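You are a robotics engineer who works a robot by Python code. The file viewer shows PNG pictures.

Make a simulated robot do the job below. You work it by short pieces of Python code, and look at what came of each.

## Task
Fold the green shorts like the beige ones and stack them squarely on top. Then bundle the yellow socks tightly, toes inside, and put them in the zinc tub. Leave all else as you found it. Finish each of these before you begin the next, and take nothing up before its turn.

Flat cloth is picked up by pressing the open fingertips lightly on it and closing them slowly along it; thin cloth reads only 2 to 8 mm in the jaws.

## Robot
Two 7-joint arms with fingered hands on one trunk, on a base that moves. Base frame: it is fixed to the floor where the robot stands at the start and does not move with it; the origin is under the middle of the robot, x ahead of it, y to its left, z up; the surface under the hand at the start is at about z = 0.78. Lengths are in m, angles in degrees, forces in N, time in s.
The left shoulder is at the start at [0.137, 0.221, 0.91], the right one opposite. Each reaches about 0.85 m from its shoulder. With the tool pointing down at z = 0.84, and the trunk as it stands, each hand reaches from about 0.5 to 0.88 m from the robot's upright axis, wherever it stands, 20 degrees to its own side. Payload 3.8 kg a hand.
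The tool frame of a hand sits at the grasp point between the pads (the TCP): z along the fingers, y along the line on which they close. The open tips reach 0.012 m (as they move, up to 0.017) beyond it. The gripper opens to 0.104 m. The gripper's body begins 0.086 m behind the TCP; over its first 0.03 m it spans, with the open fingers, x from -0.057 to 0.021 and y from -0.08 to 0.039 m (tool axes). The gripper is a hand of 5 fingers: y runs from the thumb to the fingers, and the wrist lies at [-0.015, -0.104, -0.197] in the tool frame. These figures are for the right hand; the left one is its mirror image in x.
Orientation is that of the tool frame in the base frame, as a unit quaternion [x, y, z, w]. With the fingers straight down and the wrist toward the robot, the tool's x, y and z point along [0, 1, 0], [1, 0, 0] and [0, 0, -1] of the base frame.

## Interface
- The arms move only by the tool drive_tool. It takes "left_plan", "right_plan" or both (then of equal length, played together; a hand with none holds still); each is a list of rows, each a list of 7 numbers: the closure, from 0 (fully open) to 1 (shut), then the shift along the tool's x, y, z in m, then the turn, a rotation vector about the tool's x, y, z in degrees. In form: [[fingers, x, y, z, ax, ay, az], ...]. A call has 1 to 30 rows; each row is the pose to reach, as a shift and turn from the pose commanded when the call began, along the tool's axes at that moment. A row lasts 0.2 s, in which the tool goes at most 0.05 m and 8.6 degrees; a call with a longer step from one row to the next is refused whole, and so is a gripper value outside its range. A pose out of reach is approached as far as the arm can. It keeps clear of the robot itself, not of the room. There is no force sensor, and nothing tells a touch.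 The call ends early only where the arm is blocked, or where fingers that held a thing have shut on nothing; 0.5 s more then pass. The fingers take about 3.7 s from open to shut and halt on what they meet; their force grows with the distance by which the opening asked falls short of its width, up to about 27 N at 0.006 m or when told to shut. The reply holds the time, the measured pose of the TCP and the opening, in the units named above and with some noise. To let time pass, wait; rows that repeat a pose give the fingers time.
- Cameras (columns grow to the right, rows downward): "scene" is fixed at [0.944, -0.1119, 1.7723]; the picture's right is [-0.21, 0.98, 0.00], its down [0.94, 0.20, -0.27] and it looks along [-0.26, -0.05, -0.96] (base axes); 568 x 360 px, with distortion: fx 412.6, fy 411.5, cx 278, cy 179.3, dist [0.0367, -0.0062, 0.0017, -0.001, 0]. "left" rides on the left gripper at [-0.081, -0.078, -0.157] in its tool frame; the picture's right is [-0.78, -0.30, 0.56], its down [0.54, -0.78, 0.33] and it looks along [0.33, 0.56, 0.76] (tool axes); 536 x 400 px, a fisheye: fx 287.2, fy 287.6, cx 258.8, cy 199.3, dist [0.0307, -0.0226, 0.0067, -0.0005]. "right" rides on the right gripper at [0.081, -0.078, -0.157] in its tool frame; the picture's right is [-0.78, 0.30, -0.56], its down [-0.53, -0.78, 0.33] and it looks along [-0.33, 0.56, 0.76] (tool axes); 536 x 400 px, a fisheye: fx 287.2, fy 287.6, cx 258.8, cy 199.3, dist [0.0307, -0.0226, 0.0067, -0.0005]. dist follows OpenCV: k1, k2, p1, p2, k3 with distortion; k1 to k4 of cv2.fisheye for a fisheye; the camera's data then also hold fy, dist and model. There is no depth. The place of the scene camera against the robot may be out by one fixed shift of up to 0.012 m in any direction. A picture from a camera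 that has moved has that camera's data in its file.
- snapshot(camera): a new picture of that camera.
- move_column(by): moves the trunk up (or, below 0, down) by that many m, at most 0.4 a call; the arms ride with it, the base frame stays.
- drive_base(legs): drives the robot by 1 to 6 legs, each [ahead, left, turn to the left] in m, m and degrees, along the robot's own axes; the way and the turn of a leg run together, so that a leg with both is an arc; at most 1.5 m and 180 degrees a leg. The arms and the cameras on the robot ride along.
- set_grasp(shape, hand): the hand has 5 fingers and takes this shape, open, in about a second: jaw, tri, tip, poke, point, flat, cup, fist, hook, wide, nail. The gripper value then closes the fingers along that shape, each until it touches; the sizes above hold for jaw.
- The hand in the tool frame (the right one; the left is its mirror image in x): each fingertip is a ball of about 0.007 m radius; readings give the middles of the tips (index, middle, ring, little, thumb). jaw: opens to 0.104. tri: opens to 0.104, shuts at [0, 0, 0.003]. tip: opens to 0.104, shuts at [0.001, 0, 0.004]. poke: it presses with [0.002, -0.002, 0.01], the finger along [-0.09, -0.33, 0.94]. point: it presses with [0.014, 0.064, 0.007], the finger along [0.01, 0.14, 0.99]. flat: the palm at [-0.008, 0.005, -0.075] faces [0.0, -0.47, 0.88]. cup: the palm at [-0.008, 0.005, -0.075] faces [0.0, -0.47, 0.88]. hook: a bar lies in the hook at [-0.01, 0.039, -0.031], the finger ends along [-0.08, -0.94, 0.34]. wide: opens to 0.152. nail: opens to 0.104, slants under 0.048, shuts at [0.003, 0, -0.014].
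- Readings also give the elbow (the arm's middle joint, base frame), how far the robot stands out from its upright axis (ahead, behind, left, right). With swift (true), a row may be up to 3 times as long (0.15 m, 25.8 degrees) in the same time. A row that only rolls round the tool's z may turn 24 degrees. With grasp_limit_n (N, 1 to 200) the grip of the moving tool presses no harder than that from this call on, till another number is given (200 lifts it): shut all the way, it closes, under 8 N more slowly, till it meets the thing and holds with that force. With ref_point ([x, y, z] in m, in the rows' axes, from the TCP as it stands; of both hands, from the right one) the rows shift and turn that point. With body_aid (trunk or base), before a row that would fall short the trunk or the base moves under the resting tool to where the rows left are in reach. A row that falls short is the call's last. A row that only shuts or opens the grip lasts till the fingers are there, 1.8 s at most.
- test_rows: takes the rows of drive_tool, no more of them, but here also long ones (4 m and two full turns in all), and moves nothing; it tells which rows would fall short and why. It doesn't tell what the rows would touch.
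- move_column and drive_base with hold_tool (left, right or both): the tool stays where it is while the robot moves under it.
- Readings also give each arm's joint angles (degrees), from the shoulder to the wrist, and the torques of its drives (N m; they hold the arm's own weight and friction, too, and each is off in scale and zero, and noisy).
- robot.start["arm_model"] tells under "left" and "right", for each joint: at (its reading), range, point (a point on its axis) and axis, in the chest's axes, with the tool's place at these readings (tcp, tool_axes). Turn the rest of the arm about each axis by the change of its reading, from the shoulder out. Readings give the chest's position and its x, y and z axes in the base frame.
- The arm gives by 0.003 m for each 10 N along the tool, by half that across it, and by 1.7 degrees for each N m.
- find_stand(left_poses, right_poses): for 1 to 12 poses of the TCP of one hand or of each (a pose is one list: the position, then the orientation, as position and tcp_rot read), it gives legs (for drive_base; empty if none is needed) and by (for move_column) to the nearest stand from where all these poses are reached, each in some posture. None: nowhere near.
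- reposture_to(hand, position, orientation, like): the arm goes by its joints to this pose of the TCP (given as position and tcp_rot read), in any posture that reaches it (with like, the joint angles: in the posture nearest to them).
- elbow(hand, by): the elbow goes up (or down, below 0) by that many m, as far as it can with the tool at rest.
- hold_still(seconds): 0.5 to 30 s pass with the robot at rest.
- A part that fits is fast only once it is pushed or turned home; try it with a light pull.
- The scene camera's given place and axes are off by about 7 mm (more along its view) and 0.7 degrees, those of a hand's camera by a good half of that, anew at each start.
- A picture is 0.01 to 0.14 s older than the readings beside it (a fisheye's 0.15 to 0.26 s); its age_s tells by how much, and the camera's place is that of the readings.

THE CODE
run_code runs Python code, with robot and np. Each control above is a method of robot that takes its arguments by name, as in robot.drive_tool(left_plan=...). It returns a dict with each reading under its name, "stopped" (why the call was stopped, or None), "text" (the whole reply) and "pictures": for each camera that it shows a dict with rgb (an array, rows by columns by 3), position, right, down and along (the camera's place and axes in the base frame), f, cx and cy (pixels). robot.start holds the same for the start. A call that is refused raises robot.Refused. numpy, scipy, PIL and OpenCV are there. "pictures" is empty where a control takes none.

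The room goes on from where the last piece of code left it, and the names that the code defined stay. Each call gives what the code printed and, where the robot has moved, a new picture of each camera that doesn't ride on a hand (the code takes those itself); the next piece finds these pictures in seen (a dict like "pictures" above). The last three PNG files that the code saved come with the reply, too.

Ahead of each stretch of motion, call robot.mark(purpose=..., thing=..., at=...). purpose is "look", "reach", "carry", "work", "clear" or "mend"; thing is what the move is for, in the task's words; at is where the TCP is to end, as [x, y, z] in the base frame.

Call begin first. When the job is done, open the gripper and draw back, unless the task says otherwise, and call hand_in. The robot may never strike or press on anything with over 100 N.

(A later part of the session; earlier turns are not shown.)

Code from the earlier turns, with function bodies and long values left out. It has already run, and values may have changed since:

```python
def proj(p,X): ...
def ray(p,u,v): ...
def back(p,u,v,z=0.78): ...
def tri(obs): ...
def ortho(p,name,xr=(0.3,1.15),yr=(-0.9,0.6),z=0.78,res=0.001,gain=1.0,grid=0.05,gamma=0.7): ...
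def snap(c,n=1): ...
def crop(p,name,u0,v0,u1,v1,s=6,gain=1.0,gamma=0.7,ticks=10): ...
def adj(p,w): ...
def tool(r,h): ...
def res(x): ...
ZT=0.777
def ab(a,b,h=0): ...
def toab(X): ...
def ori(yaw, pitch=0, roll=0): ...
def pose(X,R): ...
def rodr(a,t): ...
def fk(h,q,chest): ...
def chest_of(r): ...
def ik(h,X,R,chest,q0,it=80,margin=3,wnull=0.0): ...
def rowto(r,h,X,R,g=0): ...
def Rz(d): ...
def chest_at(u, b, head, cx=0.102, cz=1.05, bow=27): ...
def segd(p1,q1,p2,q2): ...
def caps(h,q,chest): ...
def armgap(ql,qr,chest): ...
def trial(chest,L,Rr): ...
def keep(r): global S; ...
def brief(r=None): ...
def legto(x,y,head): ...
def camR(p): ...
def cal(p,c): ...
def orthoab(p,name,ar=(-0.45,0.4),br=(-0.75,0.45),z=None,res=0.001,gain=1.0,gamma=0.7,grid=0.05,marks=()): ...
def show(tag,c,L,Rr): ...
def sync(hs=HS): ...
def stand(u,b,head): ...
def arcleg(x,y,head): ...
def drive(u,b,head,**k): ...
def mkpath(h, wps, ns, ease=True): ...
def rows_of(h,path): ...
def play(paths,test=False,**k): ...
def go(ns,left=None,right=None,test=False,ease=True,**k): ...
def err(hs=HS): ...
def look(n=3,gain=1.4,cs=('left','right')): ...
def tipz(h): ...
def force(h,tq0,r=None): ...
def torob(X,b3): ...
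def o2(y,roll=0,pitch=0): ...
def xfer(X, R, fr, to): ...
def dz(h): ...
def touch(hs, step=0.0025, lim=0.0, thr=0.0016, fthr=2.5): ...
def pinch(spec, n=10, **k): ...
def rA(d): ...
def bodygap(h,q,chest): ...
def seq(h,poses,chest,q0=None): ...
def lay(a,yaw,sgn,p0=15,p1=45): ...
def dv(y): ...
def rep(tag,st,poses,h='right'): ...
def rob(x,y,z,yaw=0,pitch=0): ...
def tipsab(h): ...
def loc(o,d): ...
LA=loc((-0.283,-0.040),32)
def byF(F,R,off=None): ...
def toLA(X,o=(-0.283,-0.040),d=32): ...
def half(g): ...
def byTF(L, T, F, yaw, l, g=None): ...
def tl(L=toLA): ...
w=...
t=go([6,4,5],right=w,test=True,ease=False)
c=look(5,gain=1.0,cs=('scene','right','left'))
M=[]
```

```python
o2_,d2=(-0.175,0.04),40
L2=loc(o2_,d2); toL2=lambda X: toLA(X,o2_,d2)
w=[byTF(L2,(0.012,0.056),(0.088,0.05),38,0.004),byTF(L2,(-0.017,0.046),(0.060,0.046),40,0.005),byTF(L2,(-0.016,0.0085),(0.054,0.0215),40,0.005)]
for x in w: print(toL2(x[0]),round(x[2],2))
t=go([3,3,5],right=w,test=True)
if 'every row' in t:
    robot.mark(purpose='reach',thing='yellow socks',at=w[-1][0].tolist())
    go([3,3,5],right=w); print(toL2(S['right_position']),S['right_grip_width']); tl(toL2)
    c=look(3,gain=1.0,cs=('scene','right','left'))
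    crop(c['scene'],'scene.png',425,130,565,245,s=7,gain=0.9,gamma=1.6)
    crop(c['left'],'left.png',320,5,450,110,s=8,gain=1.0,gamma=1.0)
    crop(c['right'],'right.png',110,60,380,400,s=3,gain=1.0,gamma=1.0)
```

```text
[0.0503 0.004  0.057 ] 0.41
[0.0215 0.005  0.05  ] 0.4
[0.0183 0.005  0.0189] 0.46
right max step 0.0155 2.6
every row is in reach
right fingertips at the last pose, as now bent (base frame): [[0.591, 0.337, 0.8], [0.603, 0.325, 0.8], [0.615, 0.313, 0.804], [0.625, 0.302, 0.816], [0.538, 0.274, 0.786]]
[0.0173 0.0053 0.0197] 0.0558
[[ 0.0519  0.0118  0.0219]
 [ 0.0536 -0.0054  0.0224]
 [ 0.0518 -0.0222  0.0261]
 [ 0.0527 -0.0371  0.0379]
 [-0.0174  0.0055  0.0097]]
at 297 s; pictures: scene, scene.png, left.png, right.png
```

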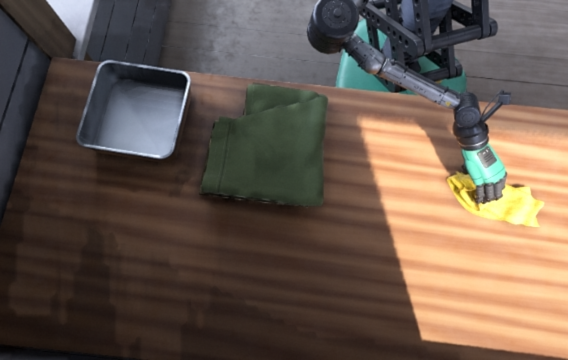

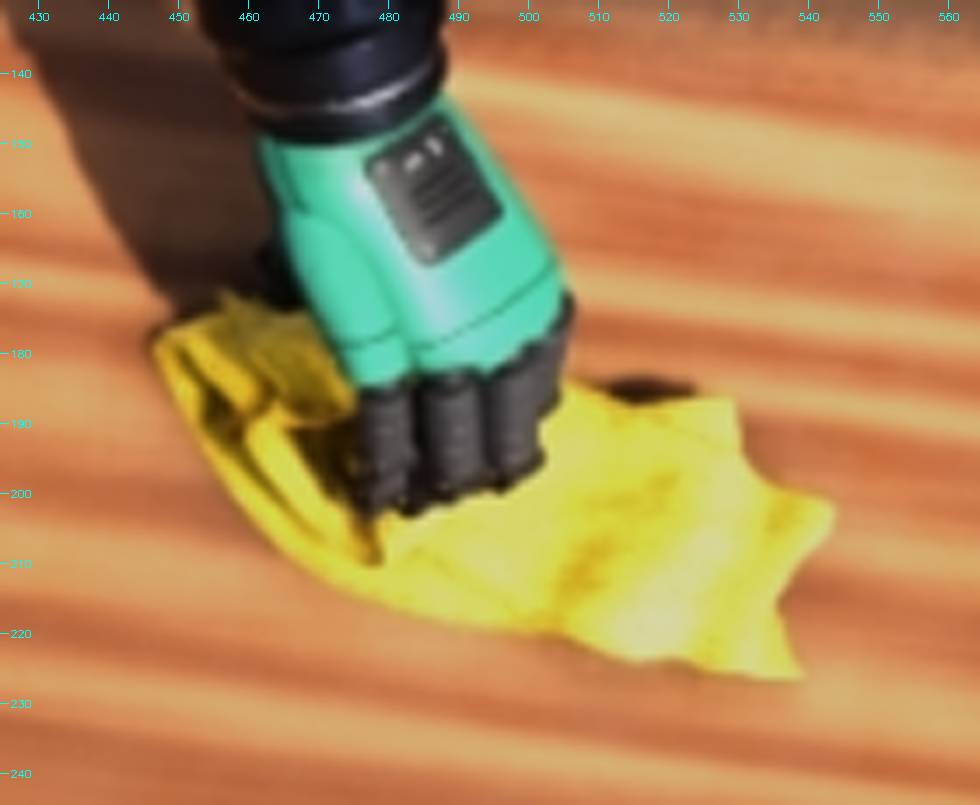

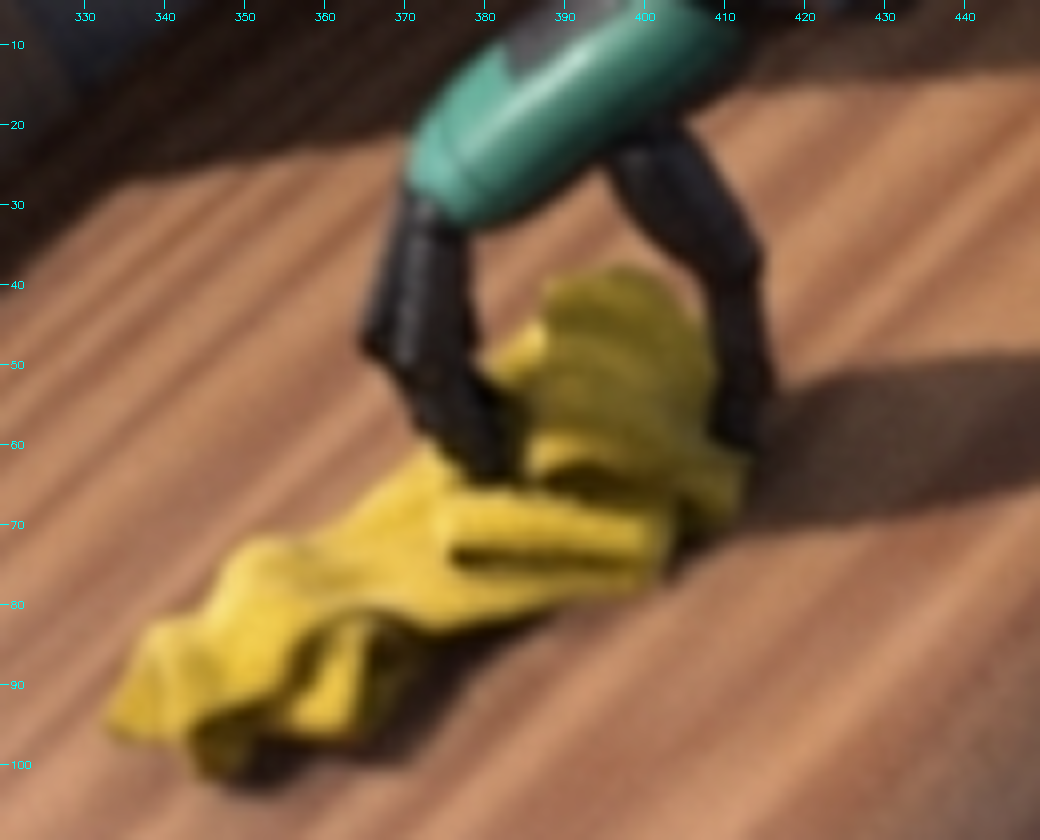

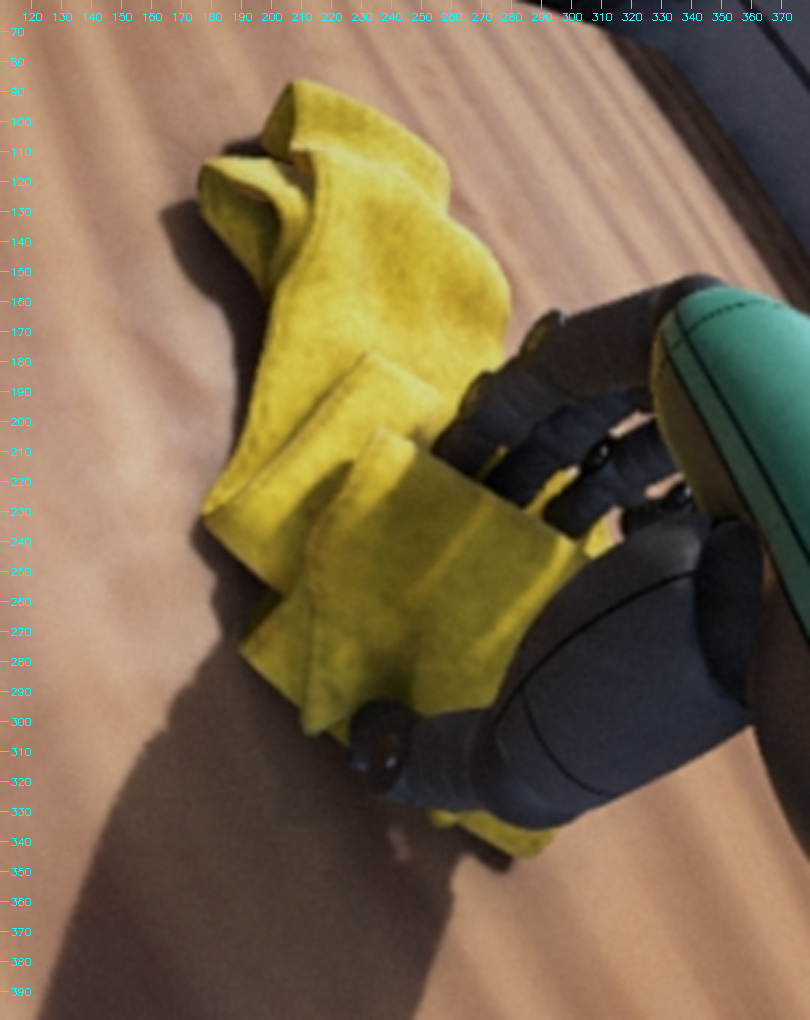

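```python
w=[byTF(L2,(0.012,0.0078),(0.054,0.0205),40,0.005),byTF(L2,(0.021,0.013),(0.054,0.0205),40,0.005),byTF(L2,(0.028,0.023),(0.054,0.0205),41,0.005),byTF(L2,(0.033,0.033),(0.056,0.023),42,0.005,1.0)]
for x in w: print(toL2(x[0]),round(x[2],2))
t=go([6,2,3,4],right=w,test=True,ease=False)
if 'every row' in t:
    robot.mark(purpose='work',thing='yellow socks',at=w[-1][0].tolist())
    go([6,2,3,4],right=w,ease=False,grasp_limit_n=10); print(toL2(S['right_position']),S['right_grip_width']); tl(toL2)
    c=look(3,gain=1.0,cs=('scene','right','left'))
    crop(c['scene'],'scene.png',425,130,565,245,s=7,gain=0.9,gamma=1.6)
    crop(c['left'],'left.png',320,5,450,110,s=8,gain=1.0,gamma=1.0)
    crop(c['right'],'right.png',110,30,380,370,s=3,gain=1.0,gamma=1.0)
```

```text
[0.0318 0.005  0.018 ] 0.72
[0.0366 0.005  0.0207] 0.82
[0.0414 0.005  0.0257] 0.89
[0.0461 0.0051 0.0317] 1.0
right max step 0.0029 6.1
every row is in reach
right fingertips at the last pose, as now bent (base frame): [[0.602, 0.35, 0.791], [0.616, 0.339, 0.791], [0.629, 0.329, 0.795], [0.644, 0.325, 0.805], [0.563, 0.298, 0.821]]
[0.0455 0.0049 0.0312] 0.0015
[[ 0.0498  0.0122  0.0241]
 [ 0.0483 -0.0058  0.0249]
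 [ 0.0473 -0.0234  0.0313]
 [ 0.0539 -0.0385  0.0415]
 [ 0.0273  0.0046  0.0355]]
at 301 s; pictures: scene, scene.png, left.png, right.png
```

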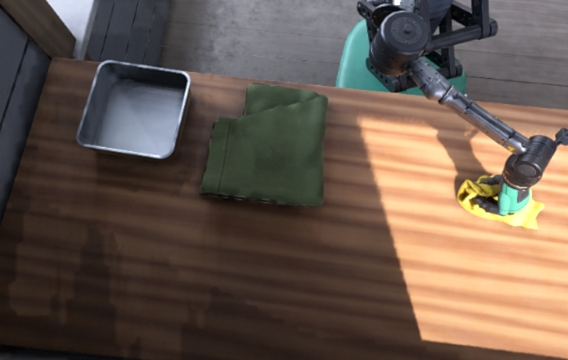

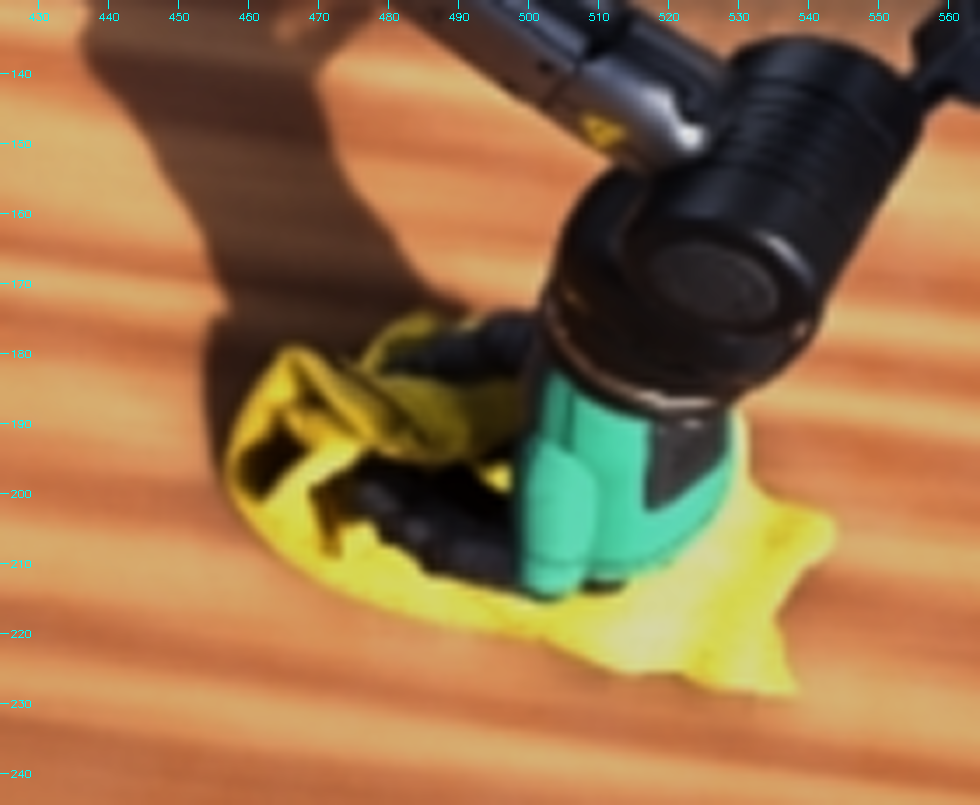

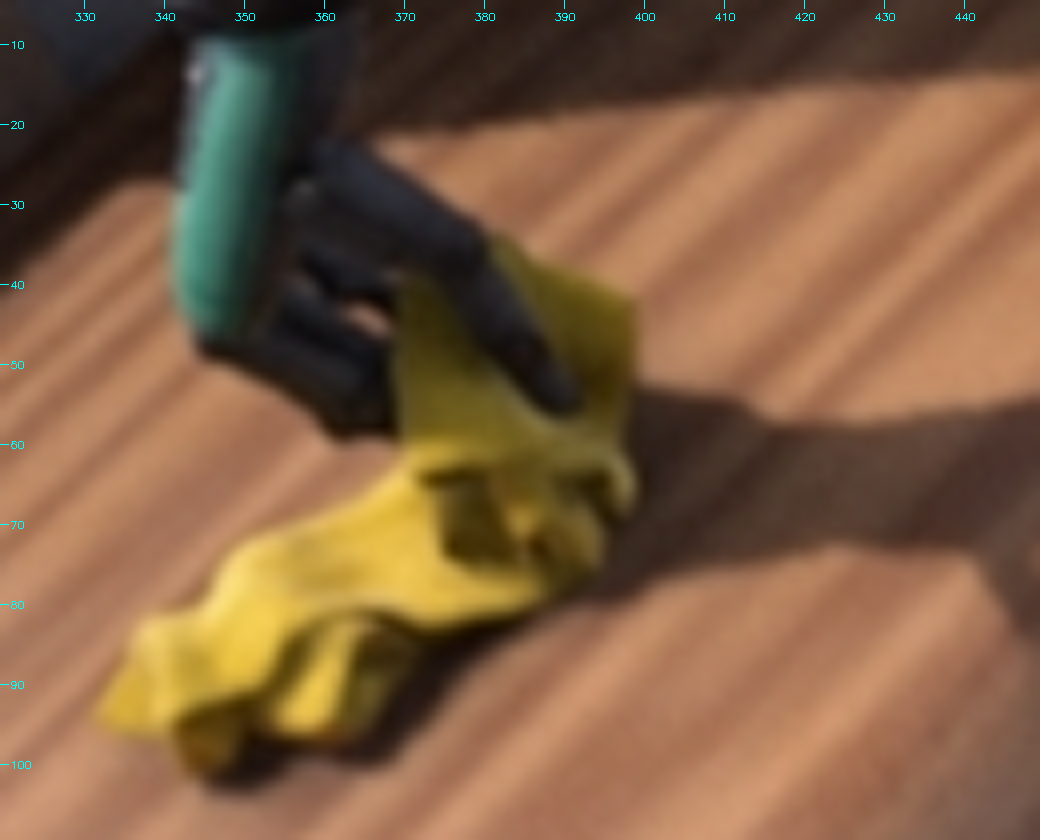

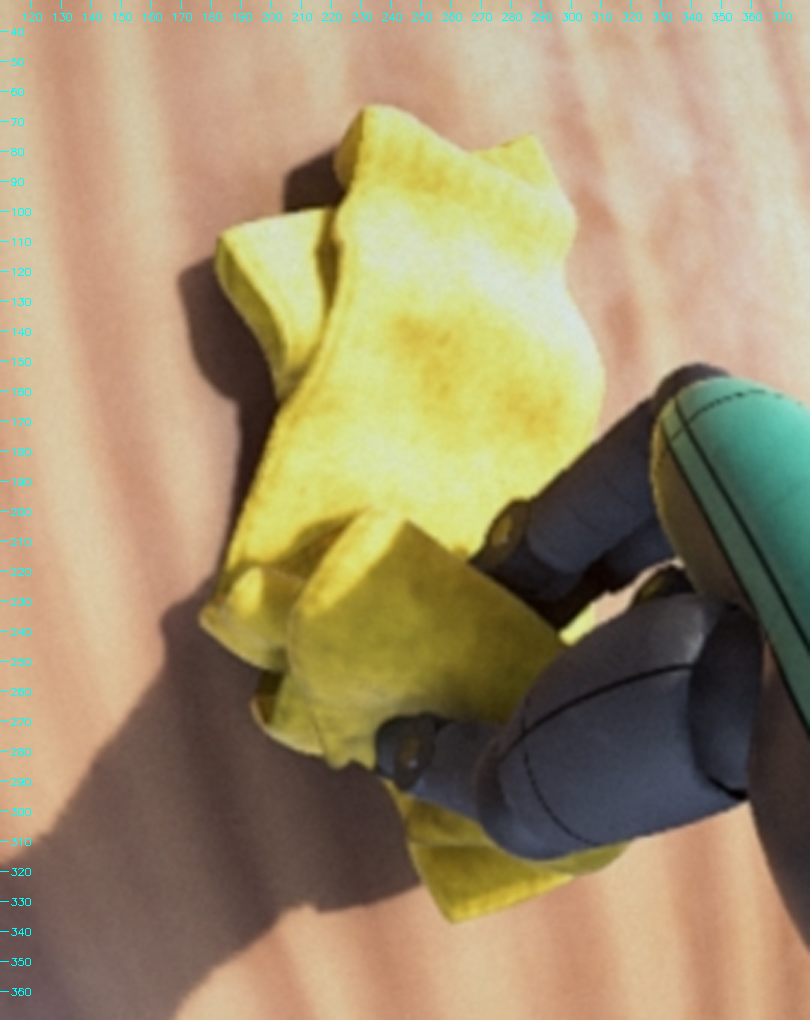

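```python
w=[(ab(-0.135,0.09,0.09),o2(44,0,-12),1.0),(ab(-0.135,0.125,0.18),o2(44,0,-2),1.0),(ab(-0.155,0.115,0.27),o2(40,0,5),1.0)]
t=go([3,4,4],right=w,test=True)
if 'every row' in t:
    robot.mark(purpose='work',thing='yellow socks',at=w[-1][0].tolist())
    go([3,4,4],right=w); brief(); print(S['right_fingertips'])
    c=look(3,gain=1.0,cs=('scene','right','left'))
    crop(c['scene'],'scene.png',440,100,568,245,s=6,gain=0.9,gamma=1.3)
    crop(c['left'],'left.png',260,0,450,120,s=6,gain=1.0,gamma=0.9)
    crop(c['right'],'right.png',60,120,380,400,s=3,gain=1.0,gamma=0.9)
```

```text
right max step 0.0312 4.0
every row is in reach
right fingertips at the last pose, as now bent (base frame): [[0.57, 0.371, 1.043], [0.582, 0.36, 1.042], [0.59, 0.344, 1.047], [0.601, 0.335, 1.06], [0.558, 0.352, 1.042]]
left [0.2031, 0.6851, 1.0198] ab [-0.4892  0.471   0.2428] w 0.0992 q [57.4, 108.5, -28.4, 118.5, 129.9, -52.4, -26.6] elb [-0.2489, 0.6488, 1.1381]
right [0.5699, 0.3635, 1.0474] ab [-0.1562  0.1146  0.2704] w 0.0 q [120.6, 44.5, -83.5, 91.5, 81.0, -71.8, 32.3] elb [0.4029, -0.031, 1.131]
base [-0.0501, 0.1834, 27.9] chest [-0.0149, 0.2048, 1.0716] [0.8554, 0.4574, -0.2431] t 304.6 [0.67, 0.37, 0.57, 0.48]
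[[0.0069, 0.0046, 0.0047], [-0.0108, 0.0048, 0.0067], [-0.0284, 0.0008, -0.0004], [-0.0437, 0.0024, -0.0121], [0.0003, -0.0164, 0.004]]
at 306 s; pictures: scene, scene.png, left.png, right.png
```

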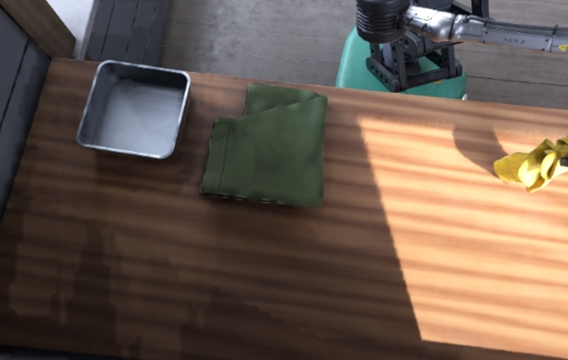

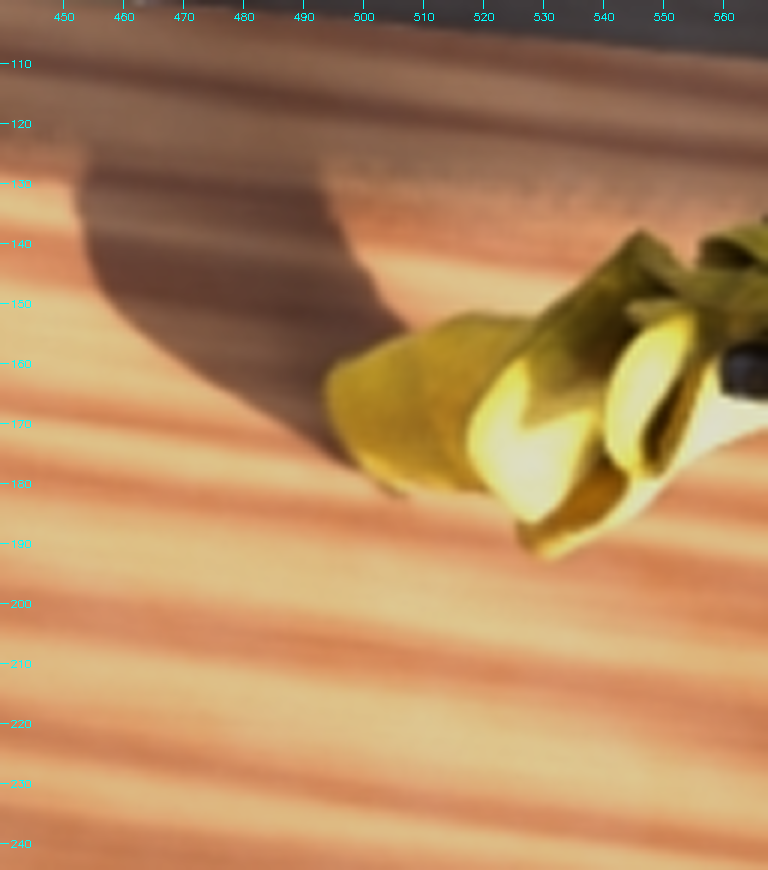

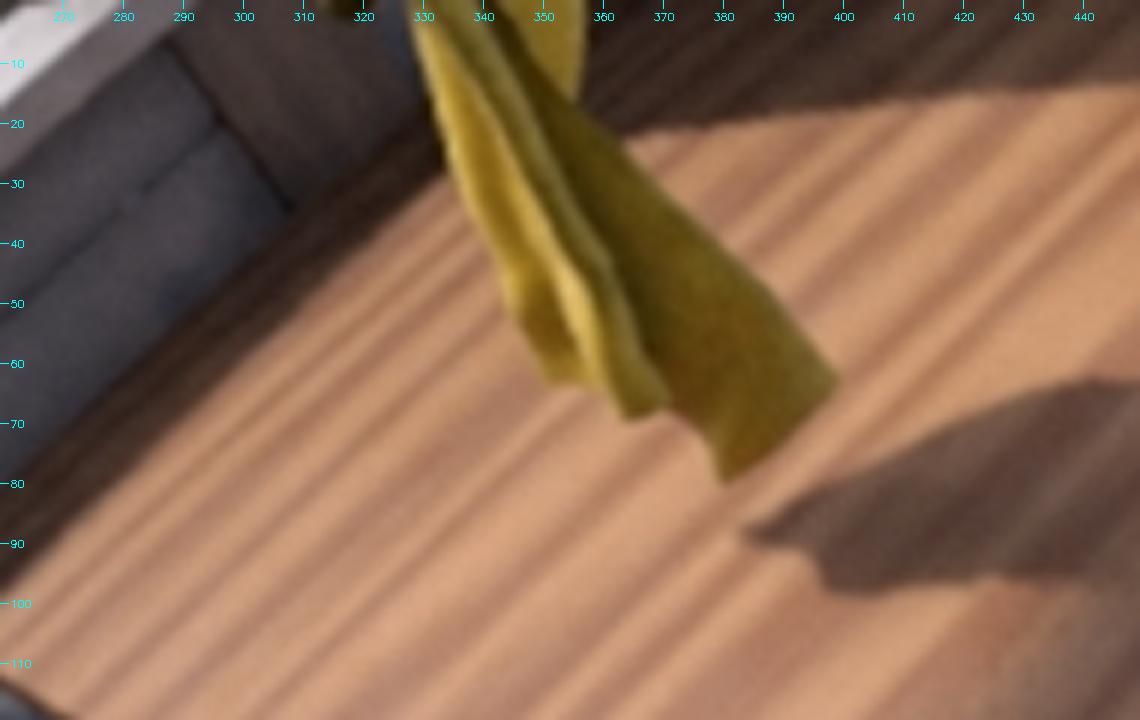

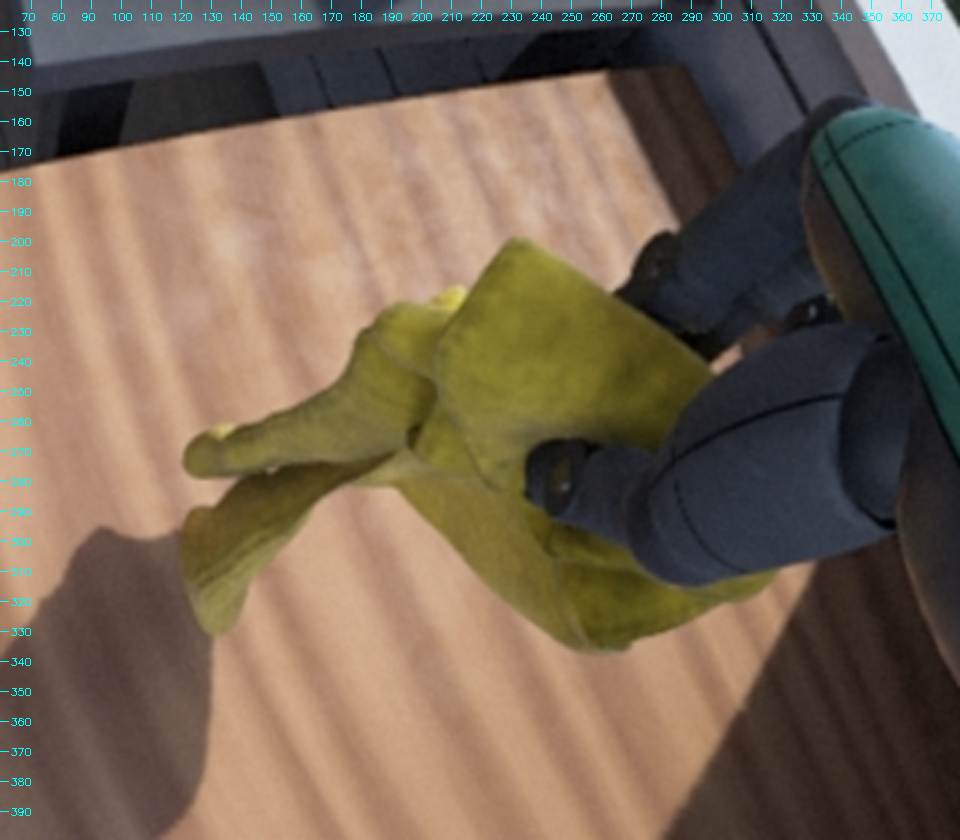

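```python
for l_ in [(380,80),(399,63),(364,69),(352,63)]:
    for r_ in [(121,292),(131,330),(121,272),(132,262)]:
        X,e=tri([(c['left'],*l_),(c['right'],*r_)])
        if e[0]<0.008: print(l_,r_,toab(X),np.round(e,4),proj(c['scene'],X).round())
for s_,r_ in [((518,172),(254,337)),((546,138),(315,312))]:
    X,e=tri([(c['scene'],*s_),(c['right'],*r_)]); print(s_,r_,toab(X),np.round(e,4))
```

```text
(380, 80) (121, 292) [-0.1988  0.1367  0.0309] [0.0005 0.0005] [512. 169.]
(399, 63) (131, 330) [-0.211   0.0848  0.0379] [0.0023 0.0023] [491. 161.]
(364, 69) (121, 272) [-0.1976  0.1574  0.0767] [0.0017 0.0017] [532. 164.]
(364, 69) (132, 262) [-0.1849  0.1584  0.0733] [0.0064 0.0064] [532. 170.]
(352, 63) (132, 262) [-0.1834  0.1637  0.0946] [0.0041 0.0041] [541. 168.]
(518, 172) (254, 337) [-0.1363  0.0495  0.1969] [0.0079 0.0079]
(546, 138) (315, 312) [-0.1612  0.06    0.2947] [0.0087 0.0087]
at 306 s; pictures: none, as the robot has not moved
```

```python
w=[(ab(-0.125,0.125,0.245),o2(42,0,8),1.0),(ab(-0.15,0.055,0.185),o2(46,0,4),1.0),(ab(-0.185,-0.025,0.11),o2(50,0,-8),1.0),(ab(-0.212,-0.088,0.052),o2(54,0,-22),1.0)]
t=go([3,4,4,5],right=w,test=True)
if 'every row' in t:
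    robot.mark(purpose='work',thing='yellow socks',at=w[-1][0].tolist())
    go([3,4,4,5],right=w); brief(); print(S['right_fingertips'])
    c=look(3,gain=1.0,cs=('scene','right','left'))
    orthoab(c['scene'],'scene.png',ar=(-0.32,-0.02),br=(-0.18,0.22),z=ZT+0.01,res=0.0004,gain=0.9,gamma=1.2);
    crop(c['left'],'left.png',320,0,480,115,s=7,gain=1.0,gamma=0.9)
    crop(c['right'],'right.png',90,0,380,380,s=3,gain=1.0,gamma=0.9)
```

```text
right max step 0.0386 3.9
every row is in reach
right fingertips at the last pose, as now bent (base frame): [[0.529, 0.162, 0.823], [0.544, 0.153, 0.822], [0.558, 0.142, 0.83], [0.574, 0.14, 0.84], [0.525, 0.142, 0.832]]
left [0.2031, 0.685, 1.0198] ab [-0.4892  0.4709  0.2428] w 0.0992 q [57.4, 108.5, -28.4, 118.5, 130.0, -52.4, -26.6] elb [-0.2489, 0.6488, 1.1381]
right [0.5335, 0.1556, 0.8297] ab [-0.2131 -0.0887  0.0527] w 0.0 q [103.6, 70.9, -91.1, 105.3, 88.8, -73.7, 2.9] elb [0.358, -0.1491, 1.0609]
base [-0.0501, 0.1834, 27.9] chest [-0.0149, 0.2048, 1.0715] [0.8553, 0.4574, -0.2432] t 309.7 [0.58, 0.37, 0.57, 0.55]
[[0.0069, 0.0046, 0.0047], [-0.011, 0.0047, 0.0056], [-0.0284, 0.0008, -0.0004], [-0.0437, 0.0024, -0.0121], [0.0006, -0.0167, 0.0048]]
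at 310 s; pictures: scene, scene.png, left.png, right.png
```

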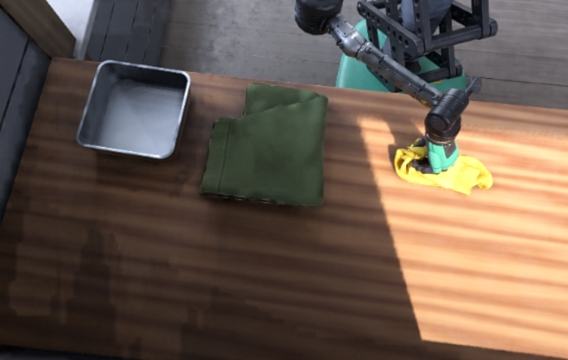

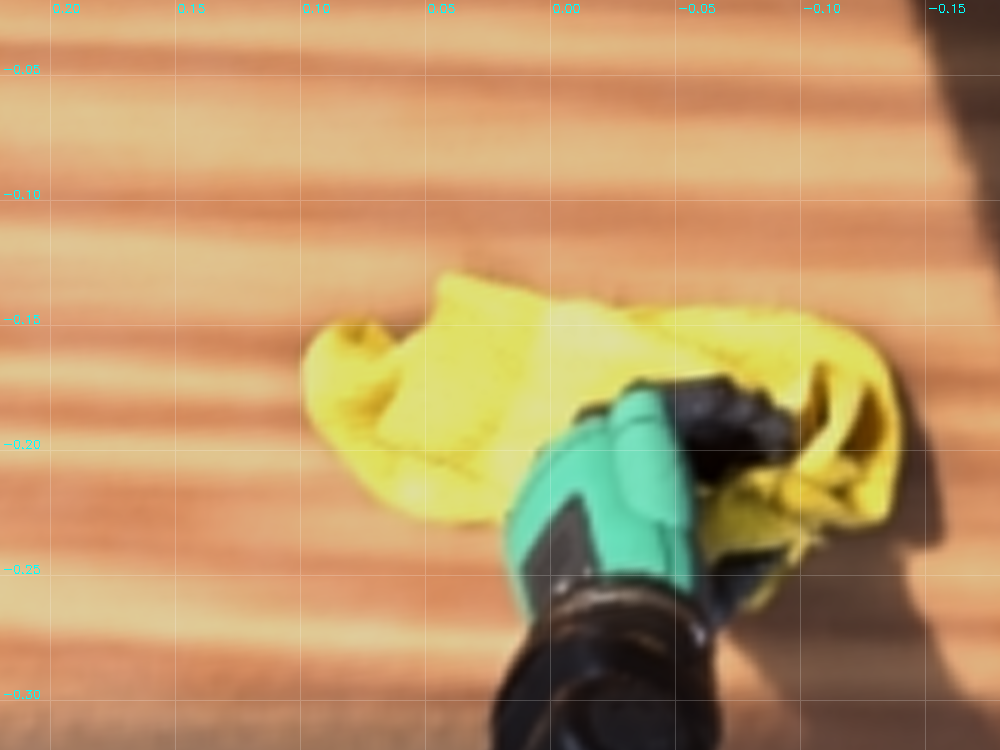

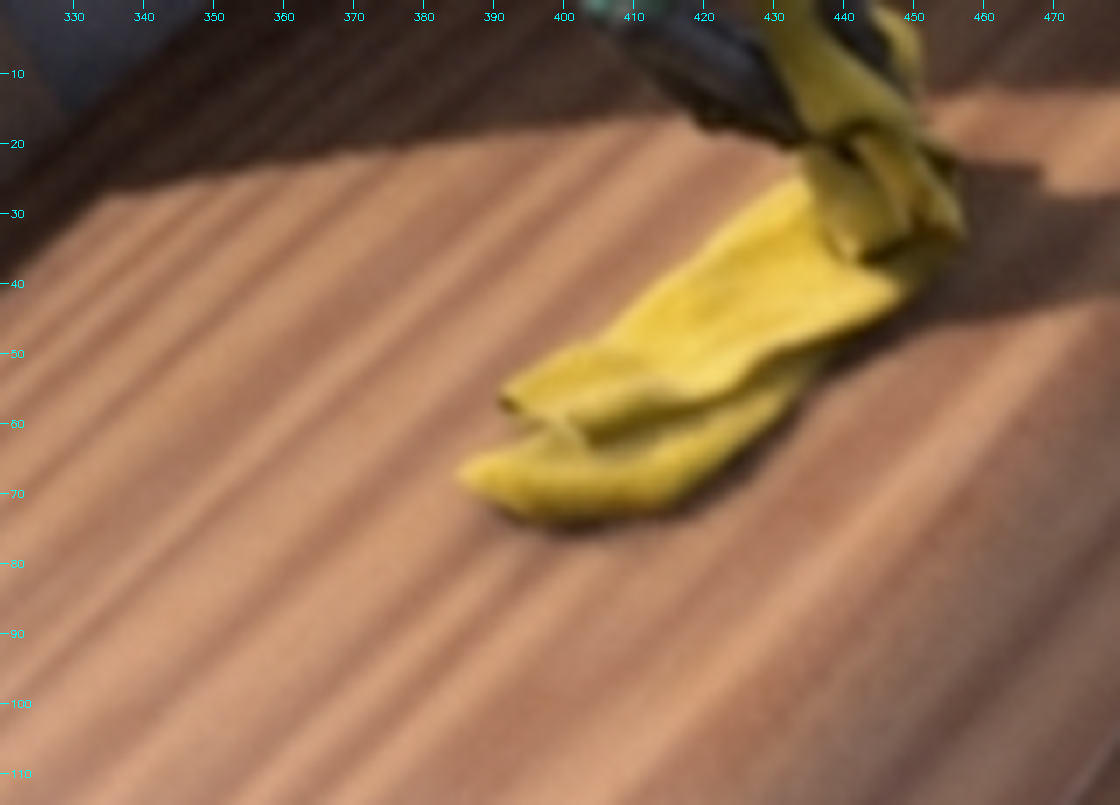

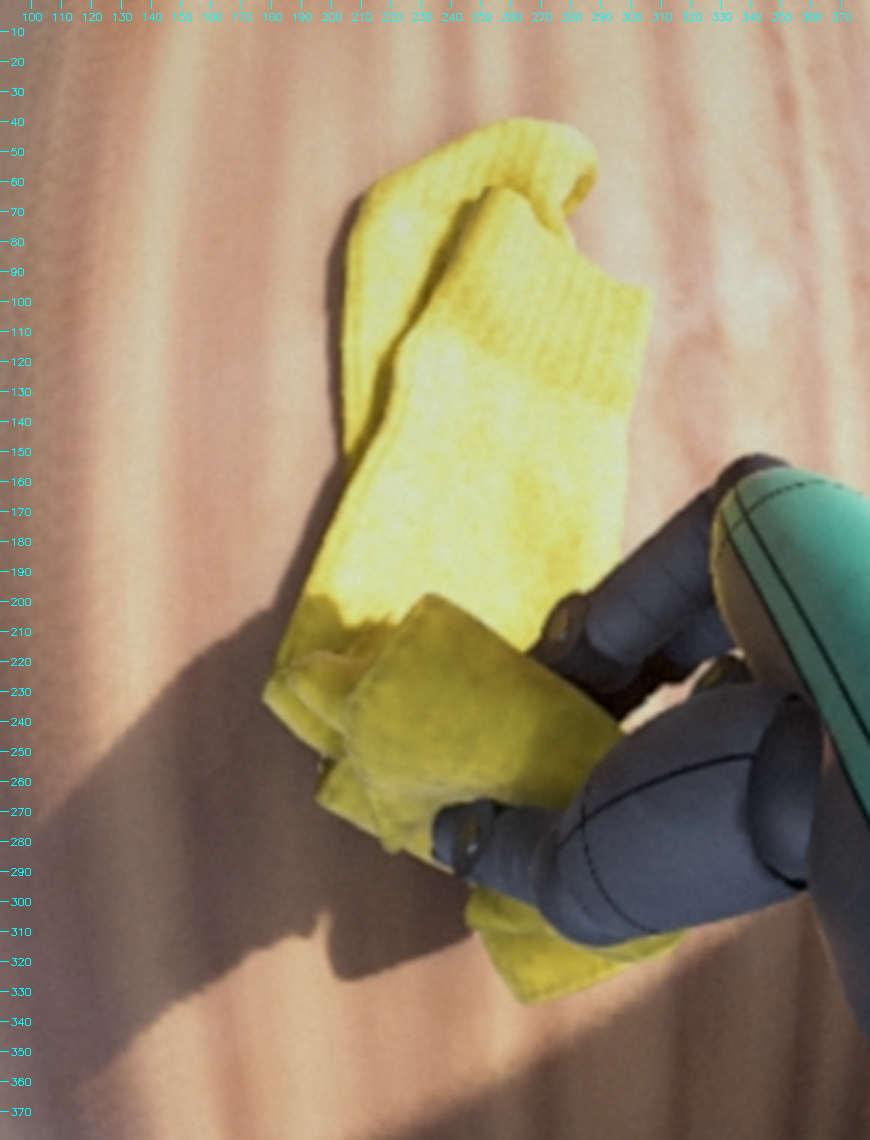

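```python
o3_,d3=(-0.203,-0.064),76
L3=loc(o3_,d3); toL3=lambda X: toLA(X,o3_,d3)
w=[(ab(-0.208,-0.079,0.048),o2(62,0,-42),1.0),(L3(0,0,0.041),o2(70,0,-60),1.0)]
t=go([4,4],right=w,test=True)
if 'every row' in t:
    go([4,4],right=w); print(toL3(S['right_position']),S['right_grip_width']); tl(toL3)
    c=look(3,gain=1.0,cs=('scene','right','left'))
    orthoab(c['scene'],'scene.png',ar=(-0.32,-0.08),br=(-0.18,0.14),z=ZT+0.02,res=0.0004,gain=0.9,gamma=1.2);
    crop(c['left'],'left.png',350,0,480,90,s=8,gain=1.0,gamma=0.9)
    crop(c['right'],'right.png',90,0,380,380,s=3,gain=1.0,gamma=0.9)
```

```text
right max step 0.0049 6.6
every row is in reach
right fingertips at the last pose, as now bent (base frame): [[0.533, 0.181, 0.812], [0.55, 0.175, 0.812], [0.567, 0.174, 0.819], [0.585, 0.181, 0.823], [0.536, 0.169, 0.831]]
[0.0004 0.0005 0.0417] 0.0
[[-0.0007  0.0076  0.0353]
 [-0.0034 -0.0101  0.036 ]
 [-0.0018 -0.0278  0.0413]
 [ 0.0075 -0.0441  0.0458]
 [-0.012   0.0024  0.0538]]
at 312 s; pictures: scene, scene.png, left.png, right.png
```

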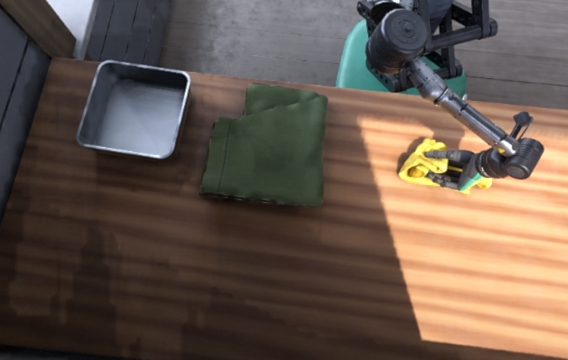

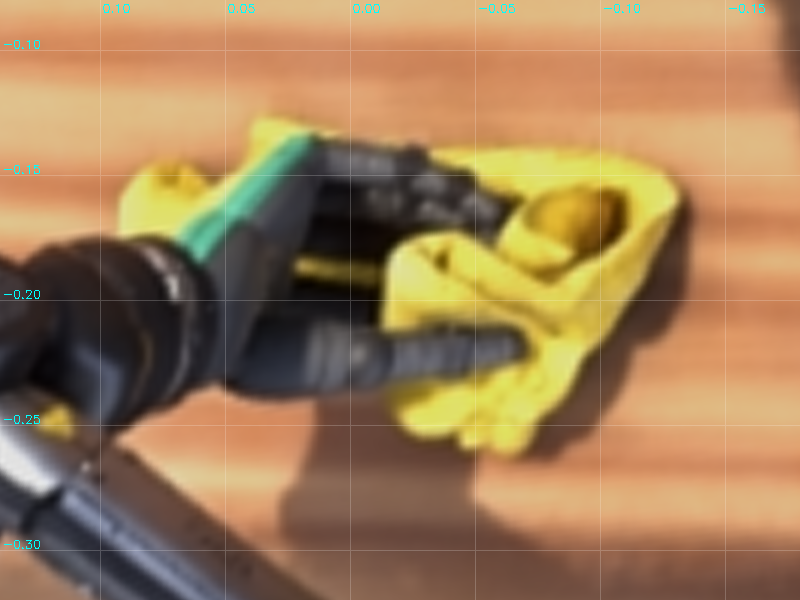

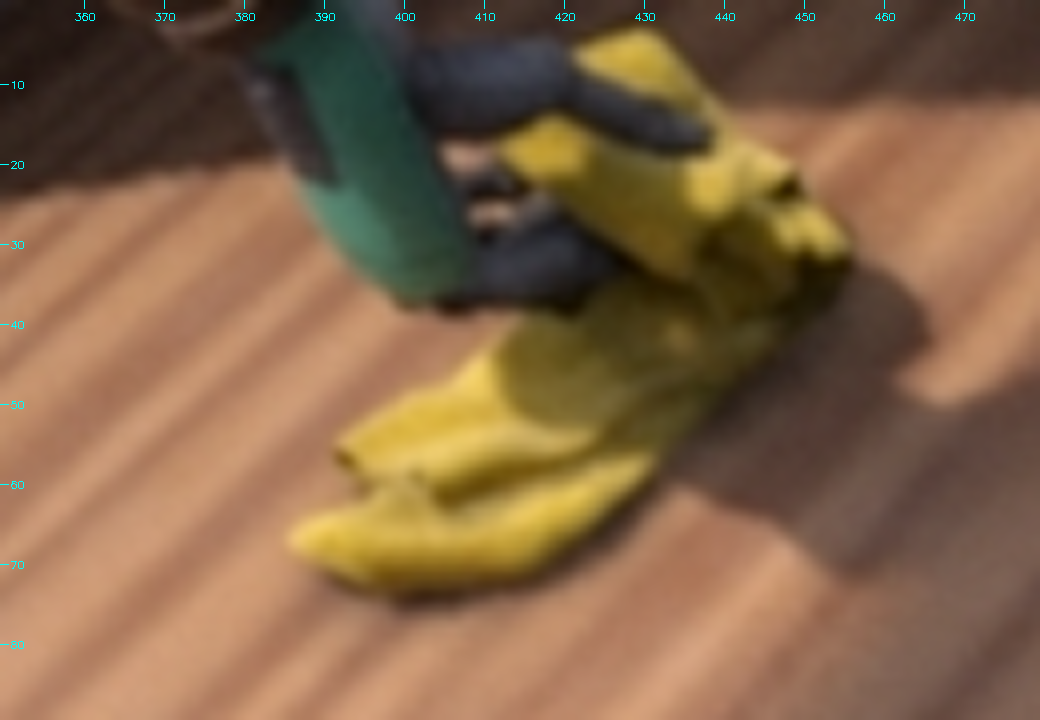

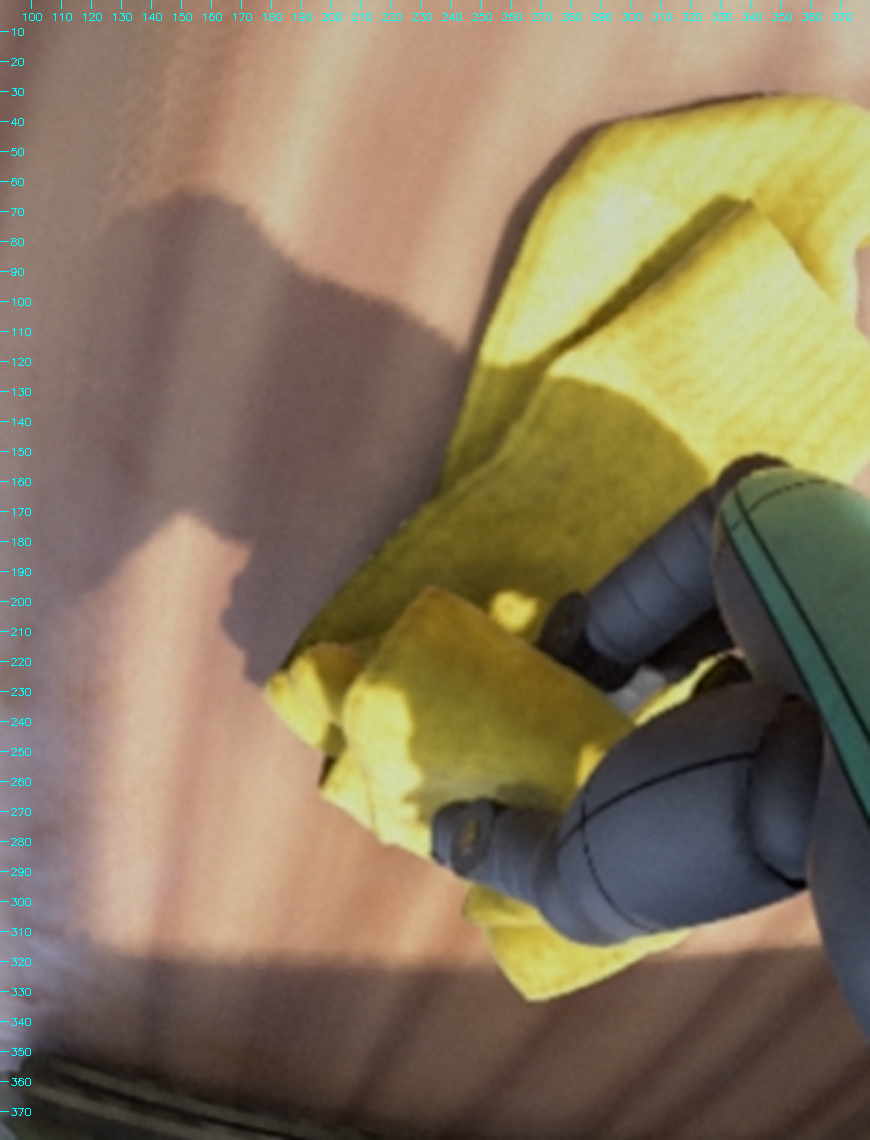

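```python
w=[byTF(L3,(0.000,0.053),(0.034,0.030),72,0.0),byTF(L3,(0.013,0.046),(0.072,0.028),74,0.0),byTF(L3,(0.022,0.033),(0.102,0.030),74,0.0)]
for x in w: print(toL3(x[0]),round(x[2],2))
t=go([6,4,5],right=w,test=True,ease=False)
if 'every row' in t:
    go([6,4,5],right=w,ease=False); print(toL3(S['right_position']),S['right_grip_width']); tl(toL3)
    c=look(3,gain=1.0,cs=('scene','right','left'))
    orthoab(c['scene'],'scene.png',ar=(-0.32,-0.08),br=(-0.18,0.14),z=ZT+0.02,res=0.0004,gain=0.9,gamma=1.2);
    crop(c['left'],'left.png',350,0,480,90,s=8,gain=1.0,gamma=0.9)
    crop(c['right'],'right.png',110,100,380,400,s=3,gain=1.0,gamma=0.9)
```

```text
[ 0.0192 -0.0002  0.0448] 0.75
[ 0.0437 -0.      0.0408] 0.55
[ 0.0621 -0.      0.0355] 0.37
right max step 0.0069 4.3
every row is in reach
right fingertips at the last pose, as now bent (base frame): [[0.543, 0.248, 0.808], [0.561, 0.244, 0.808], [0.577, 0.237, 0.813], [0.592, 0.237, 0.825], [0.545, 0.226, 0.81]]
[0.0611 0.0004 0.0366] 0.0642
[[ 0.0999  0.0051  0.0309]
 [ 0.1001 -0.0118  0.0311]
 [ 0.0991 -0.0284  0.0344]
 [ 0.1019 -0.0431  0.0482]
 [ 0.0212  0.0027  0.0356]]
at 315 s; pictures: scene, scene.png, left.png, right.png
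```

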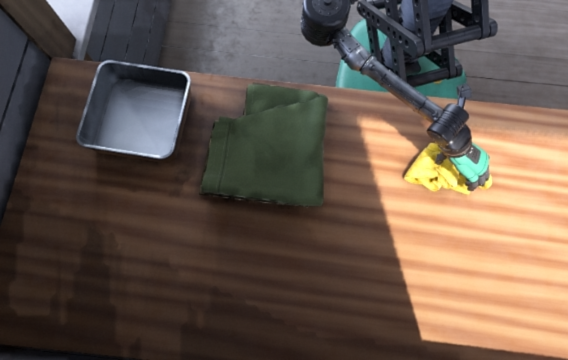

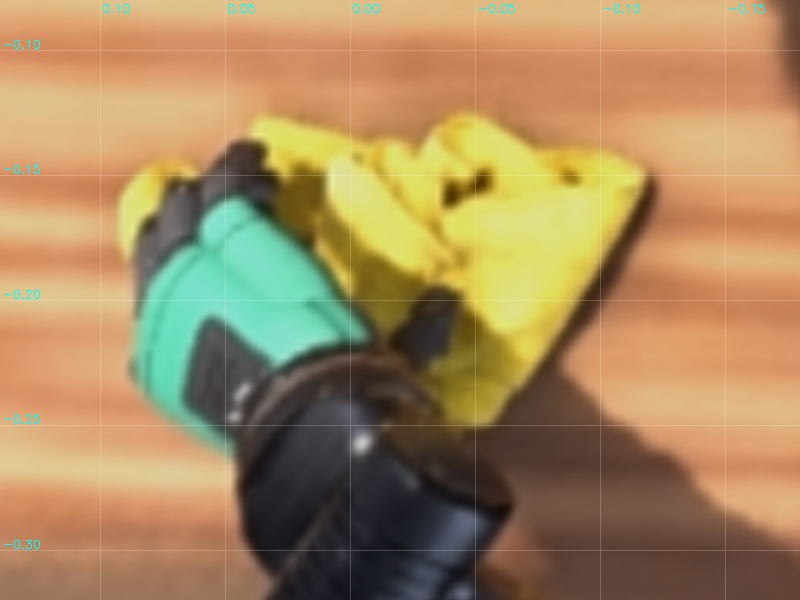

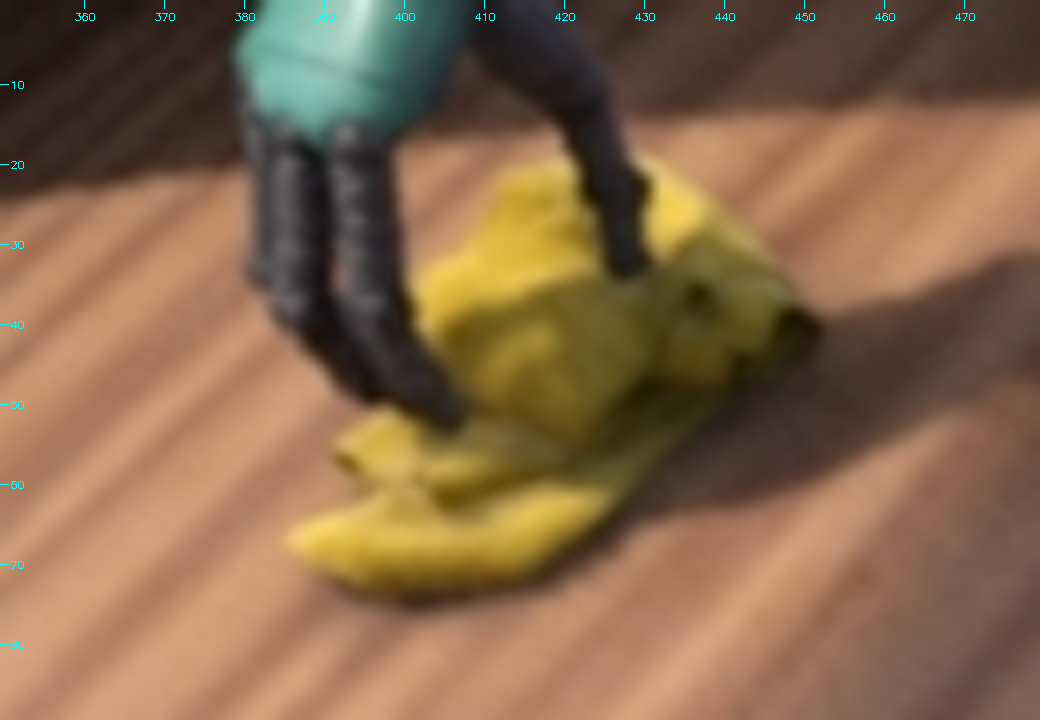

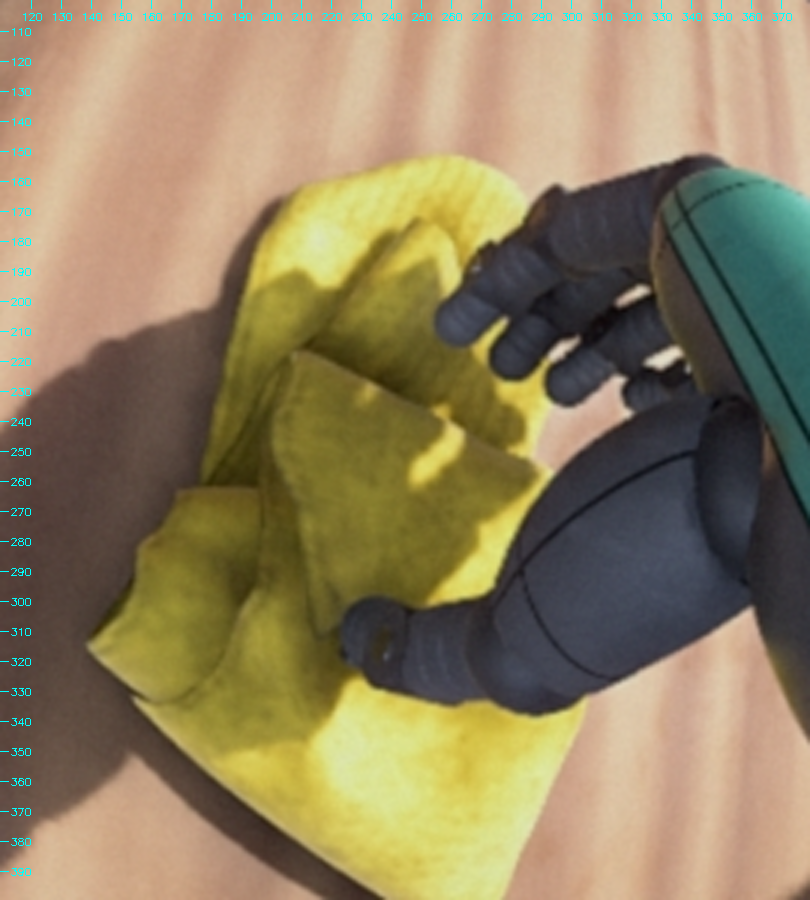

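```python
c=look(5,gain=1.0,cs=('scene','right','left'))
M=[]
for nm,uv,h in [('apex in',(208,217),.022),('apex out',(290,255),.022),('B cuff in',(250,172),.015),('A far',(258,151),.012),('A in',(205,165),.008)]:
    X=back(c['right'],*uv,ZT+h); print(nm,toL3(X),toab(X),proj(c['left'],X).round(),proj(c['scene'],X).round()); M.append(toab(X))
X,R=tool(S,'right')
for t_ in S['right_fingertips']: M.append(toab(X+R.apply(t_)))
orthoab(c['right'],'right.png',ar=(-0.28,-0.10),br=(-0.14,0.14),z=ZT+0.012,res=0.0003,gain=1.0,gamma=1.0,grid=0.02,marks=M);
orthoab(c['left'],'left.png',ar=(-0.28,-0.10),br=(-0.14,0.14),z=ZT+0.012,res=0.0003,gain=1.0,gamma=1.0,grid=0.02,marks=M);
orthoab(c['scene'],'scene.png',ar=(-0.28,-0.10),br=(-0.14,0.14),z=ZT+0.012,res=0.0003,gain=0.9,gamma=1.2,grid=0.02,marks=M);
```

```text
apex in [0.0735 0.037  0.022 ] [-0.2212  0.0162  0.022 ] [421.  52.] [460. 156.]
apex out [ 0.0804 -0.0367  0.022 ] [-0.1479  0.0052  0.022 ] [399.  44.] [455. 184.]
B cuff in [0.1308 0.0184 0.015 ] [-0.1892  0.0674  0.015 ] [398.  65.] [480. 171.]
A far [0.1574 0.0179 0.012 ] [-0.1822  0.0931  0.012 ] [390.  73.] [490. 176.]
A in [0.1169 0.053  0.008 ] [-0.2262  0.0622  0.008 ] [414.  70.] [476. 158.]
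at 315 s; pictures: right.png, left.png, scene.png
```

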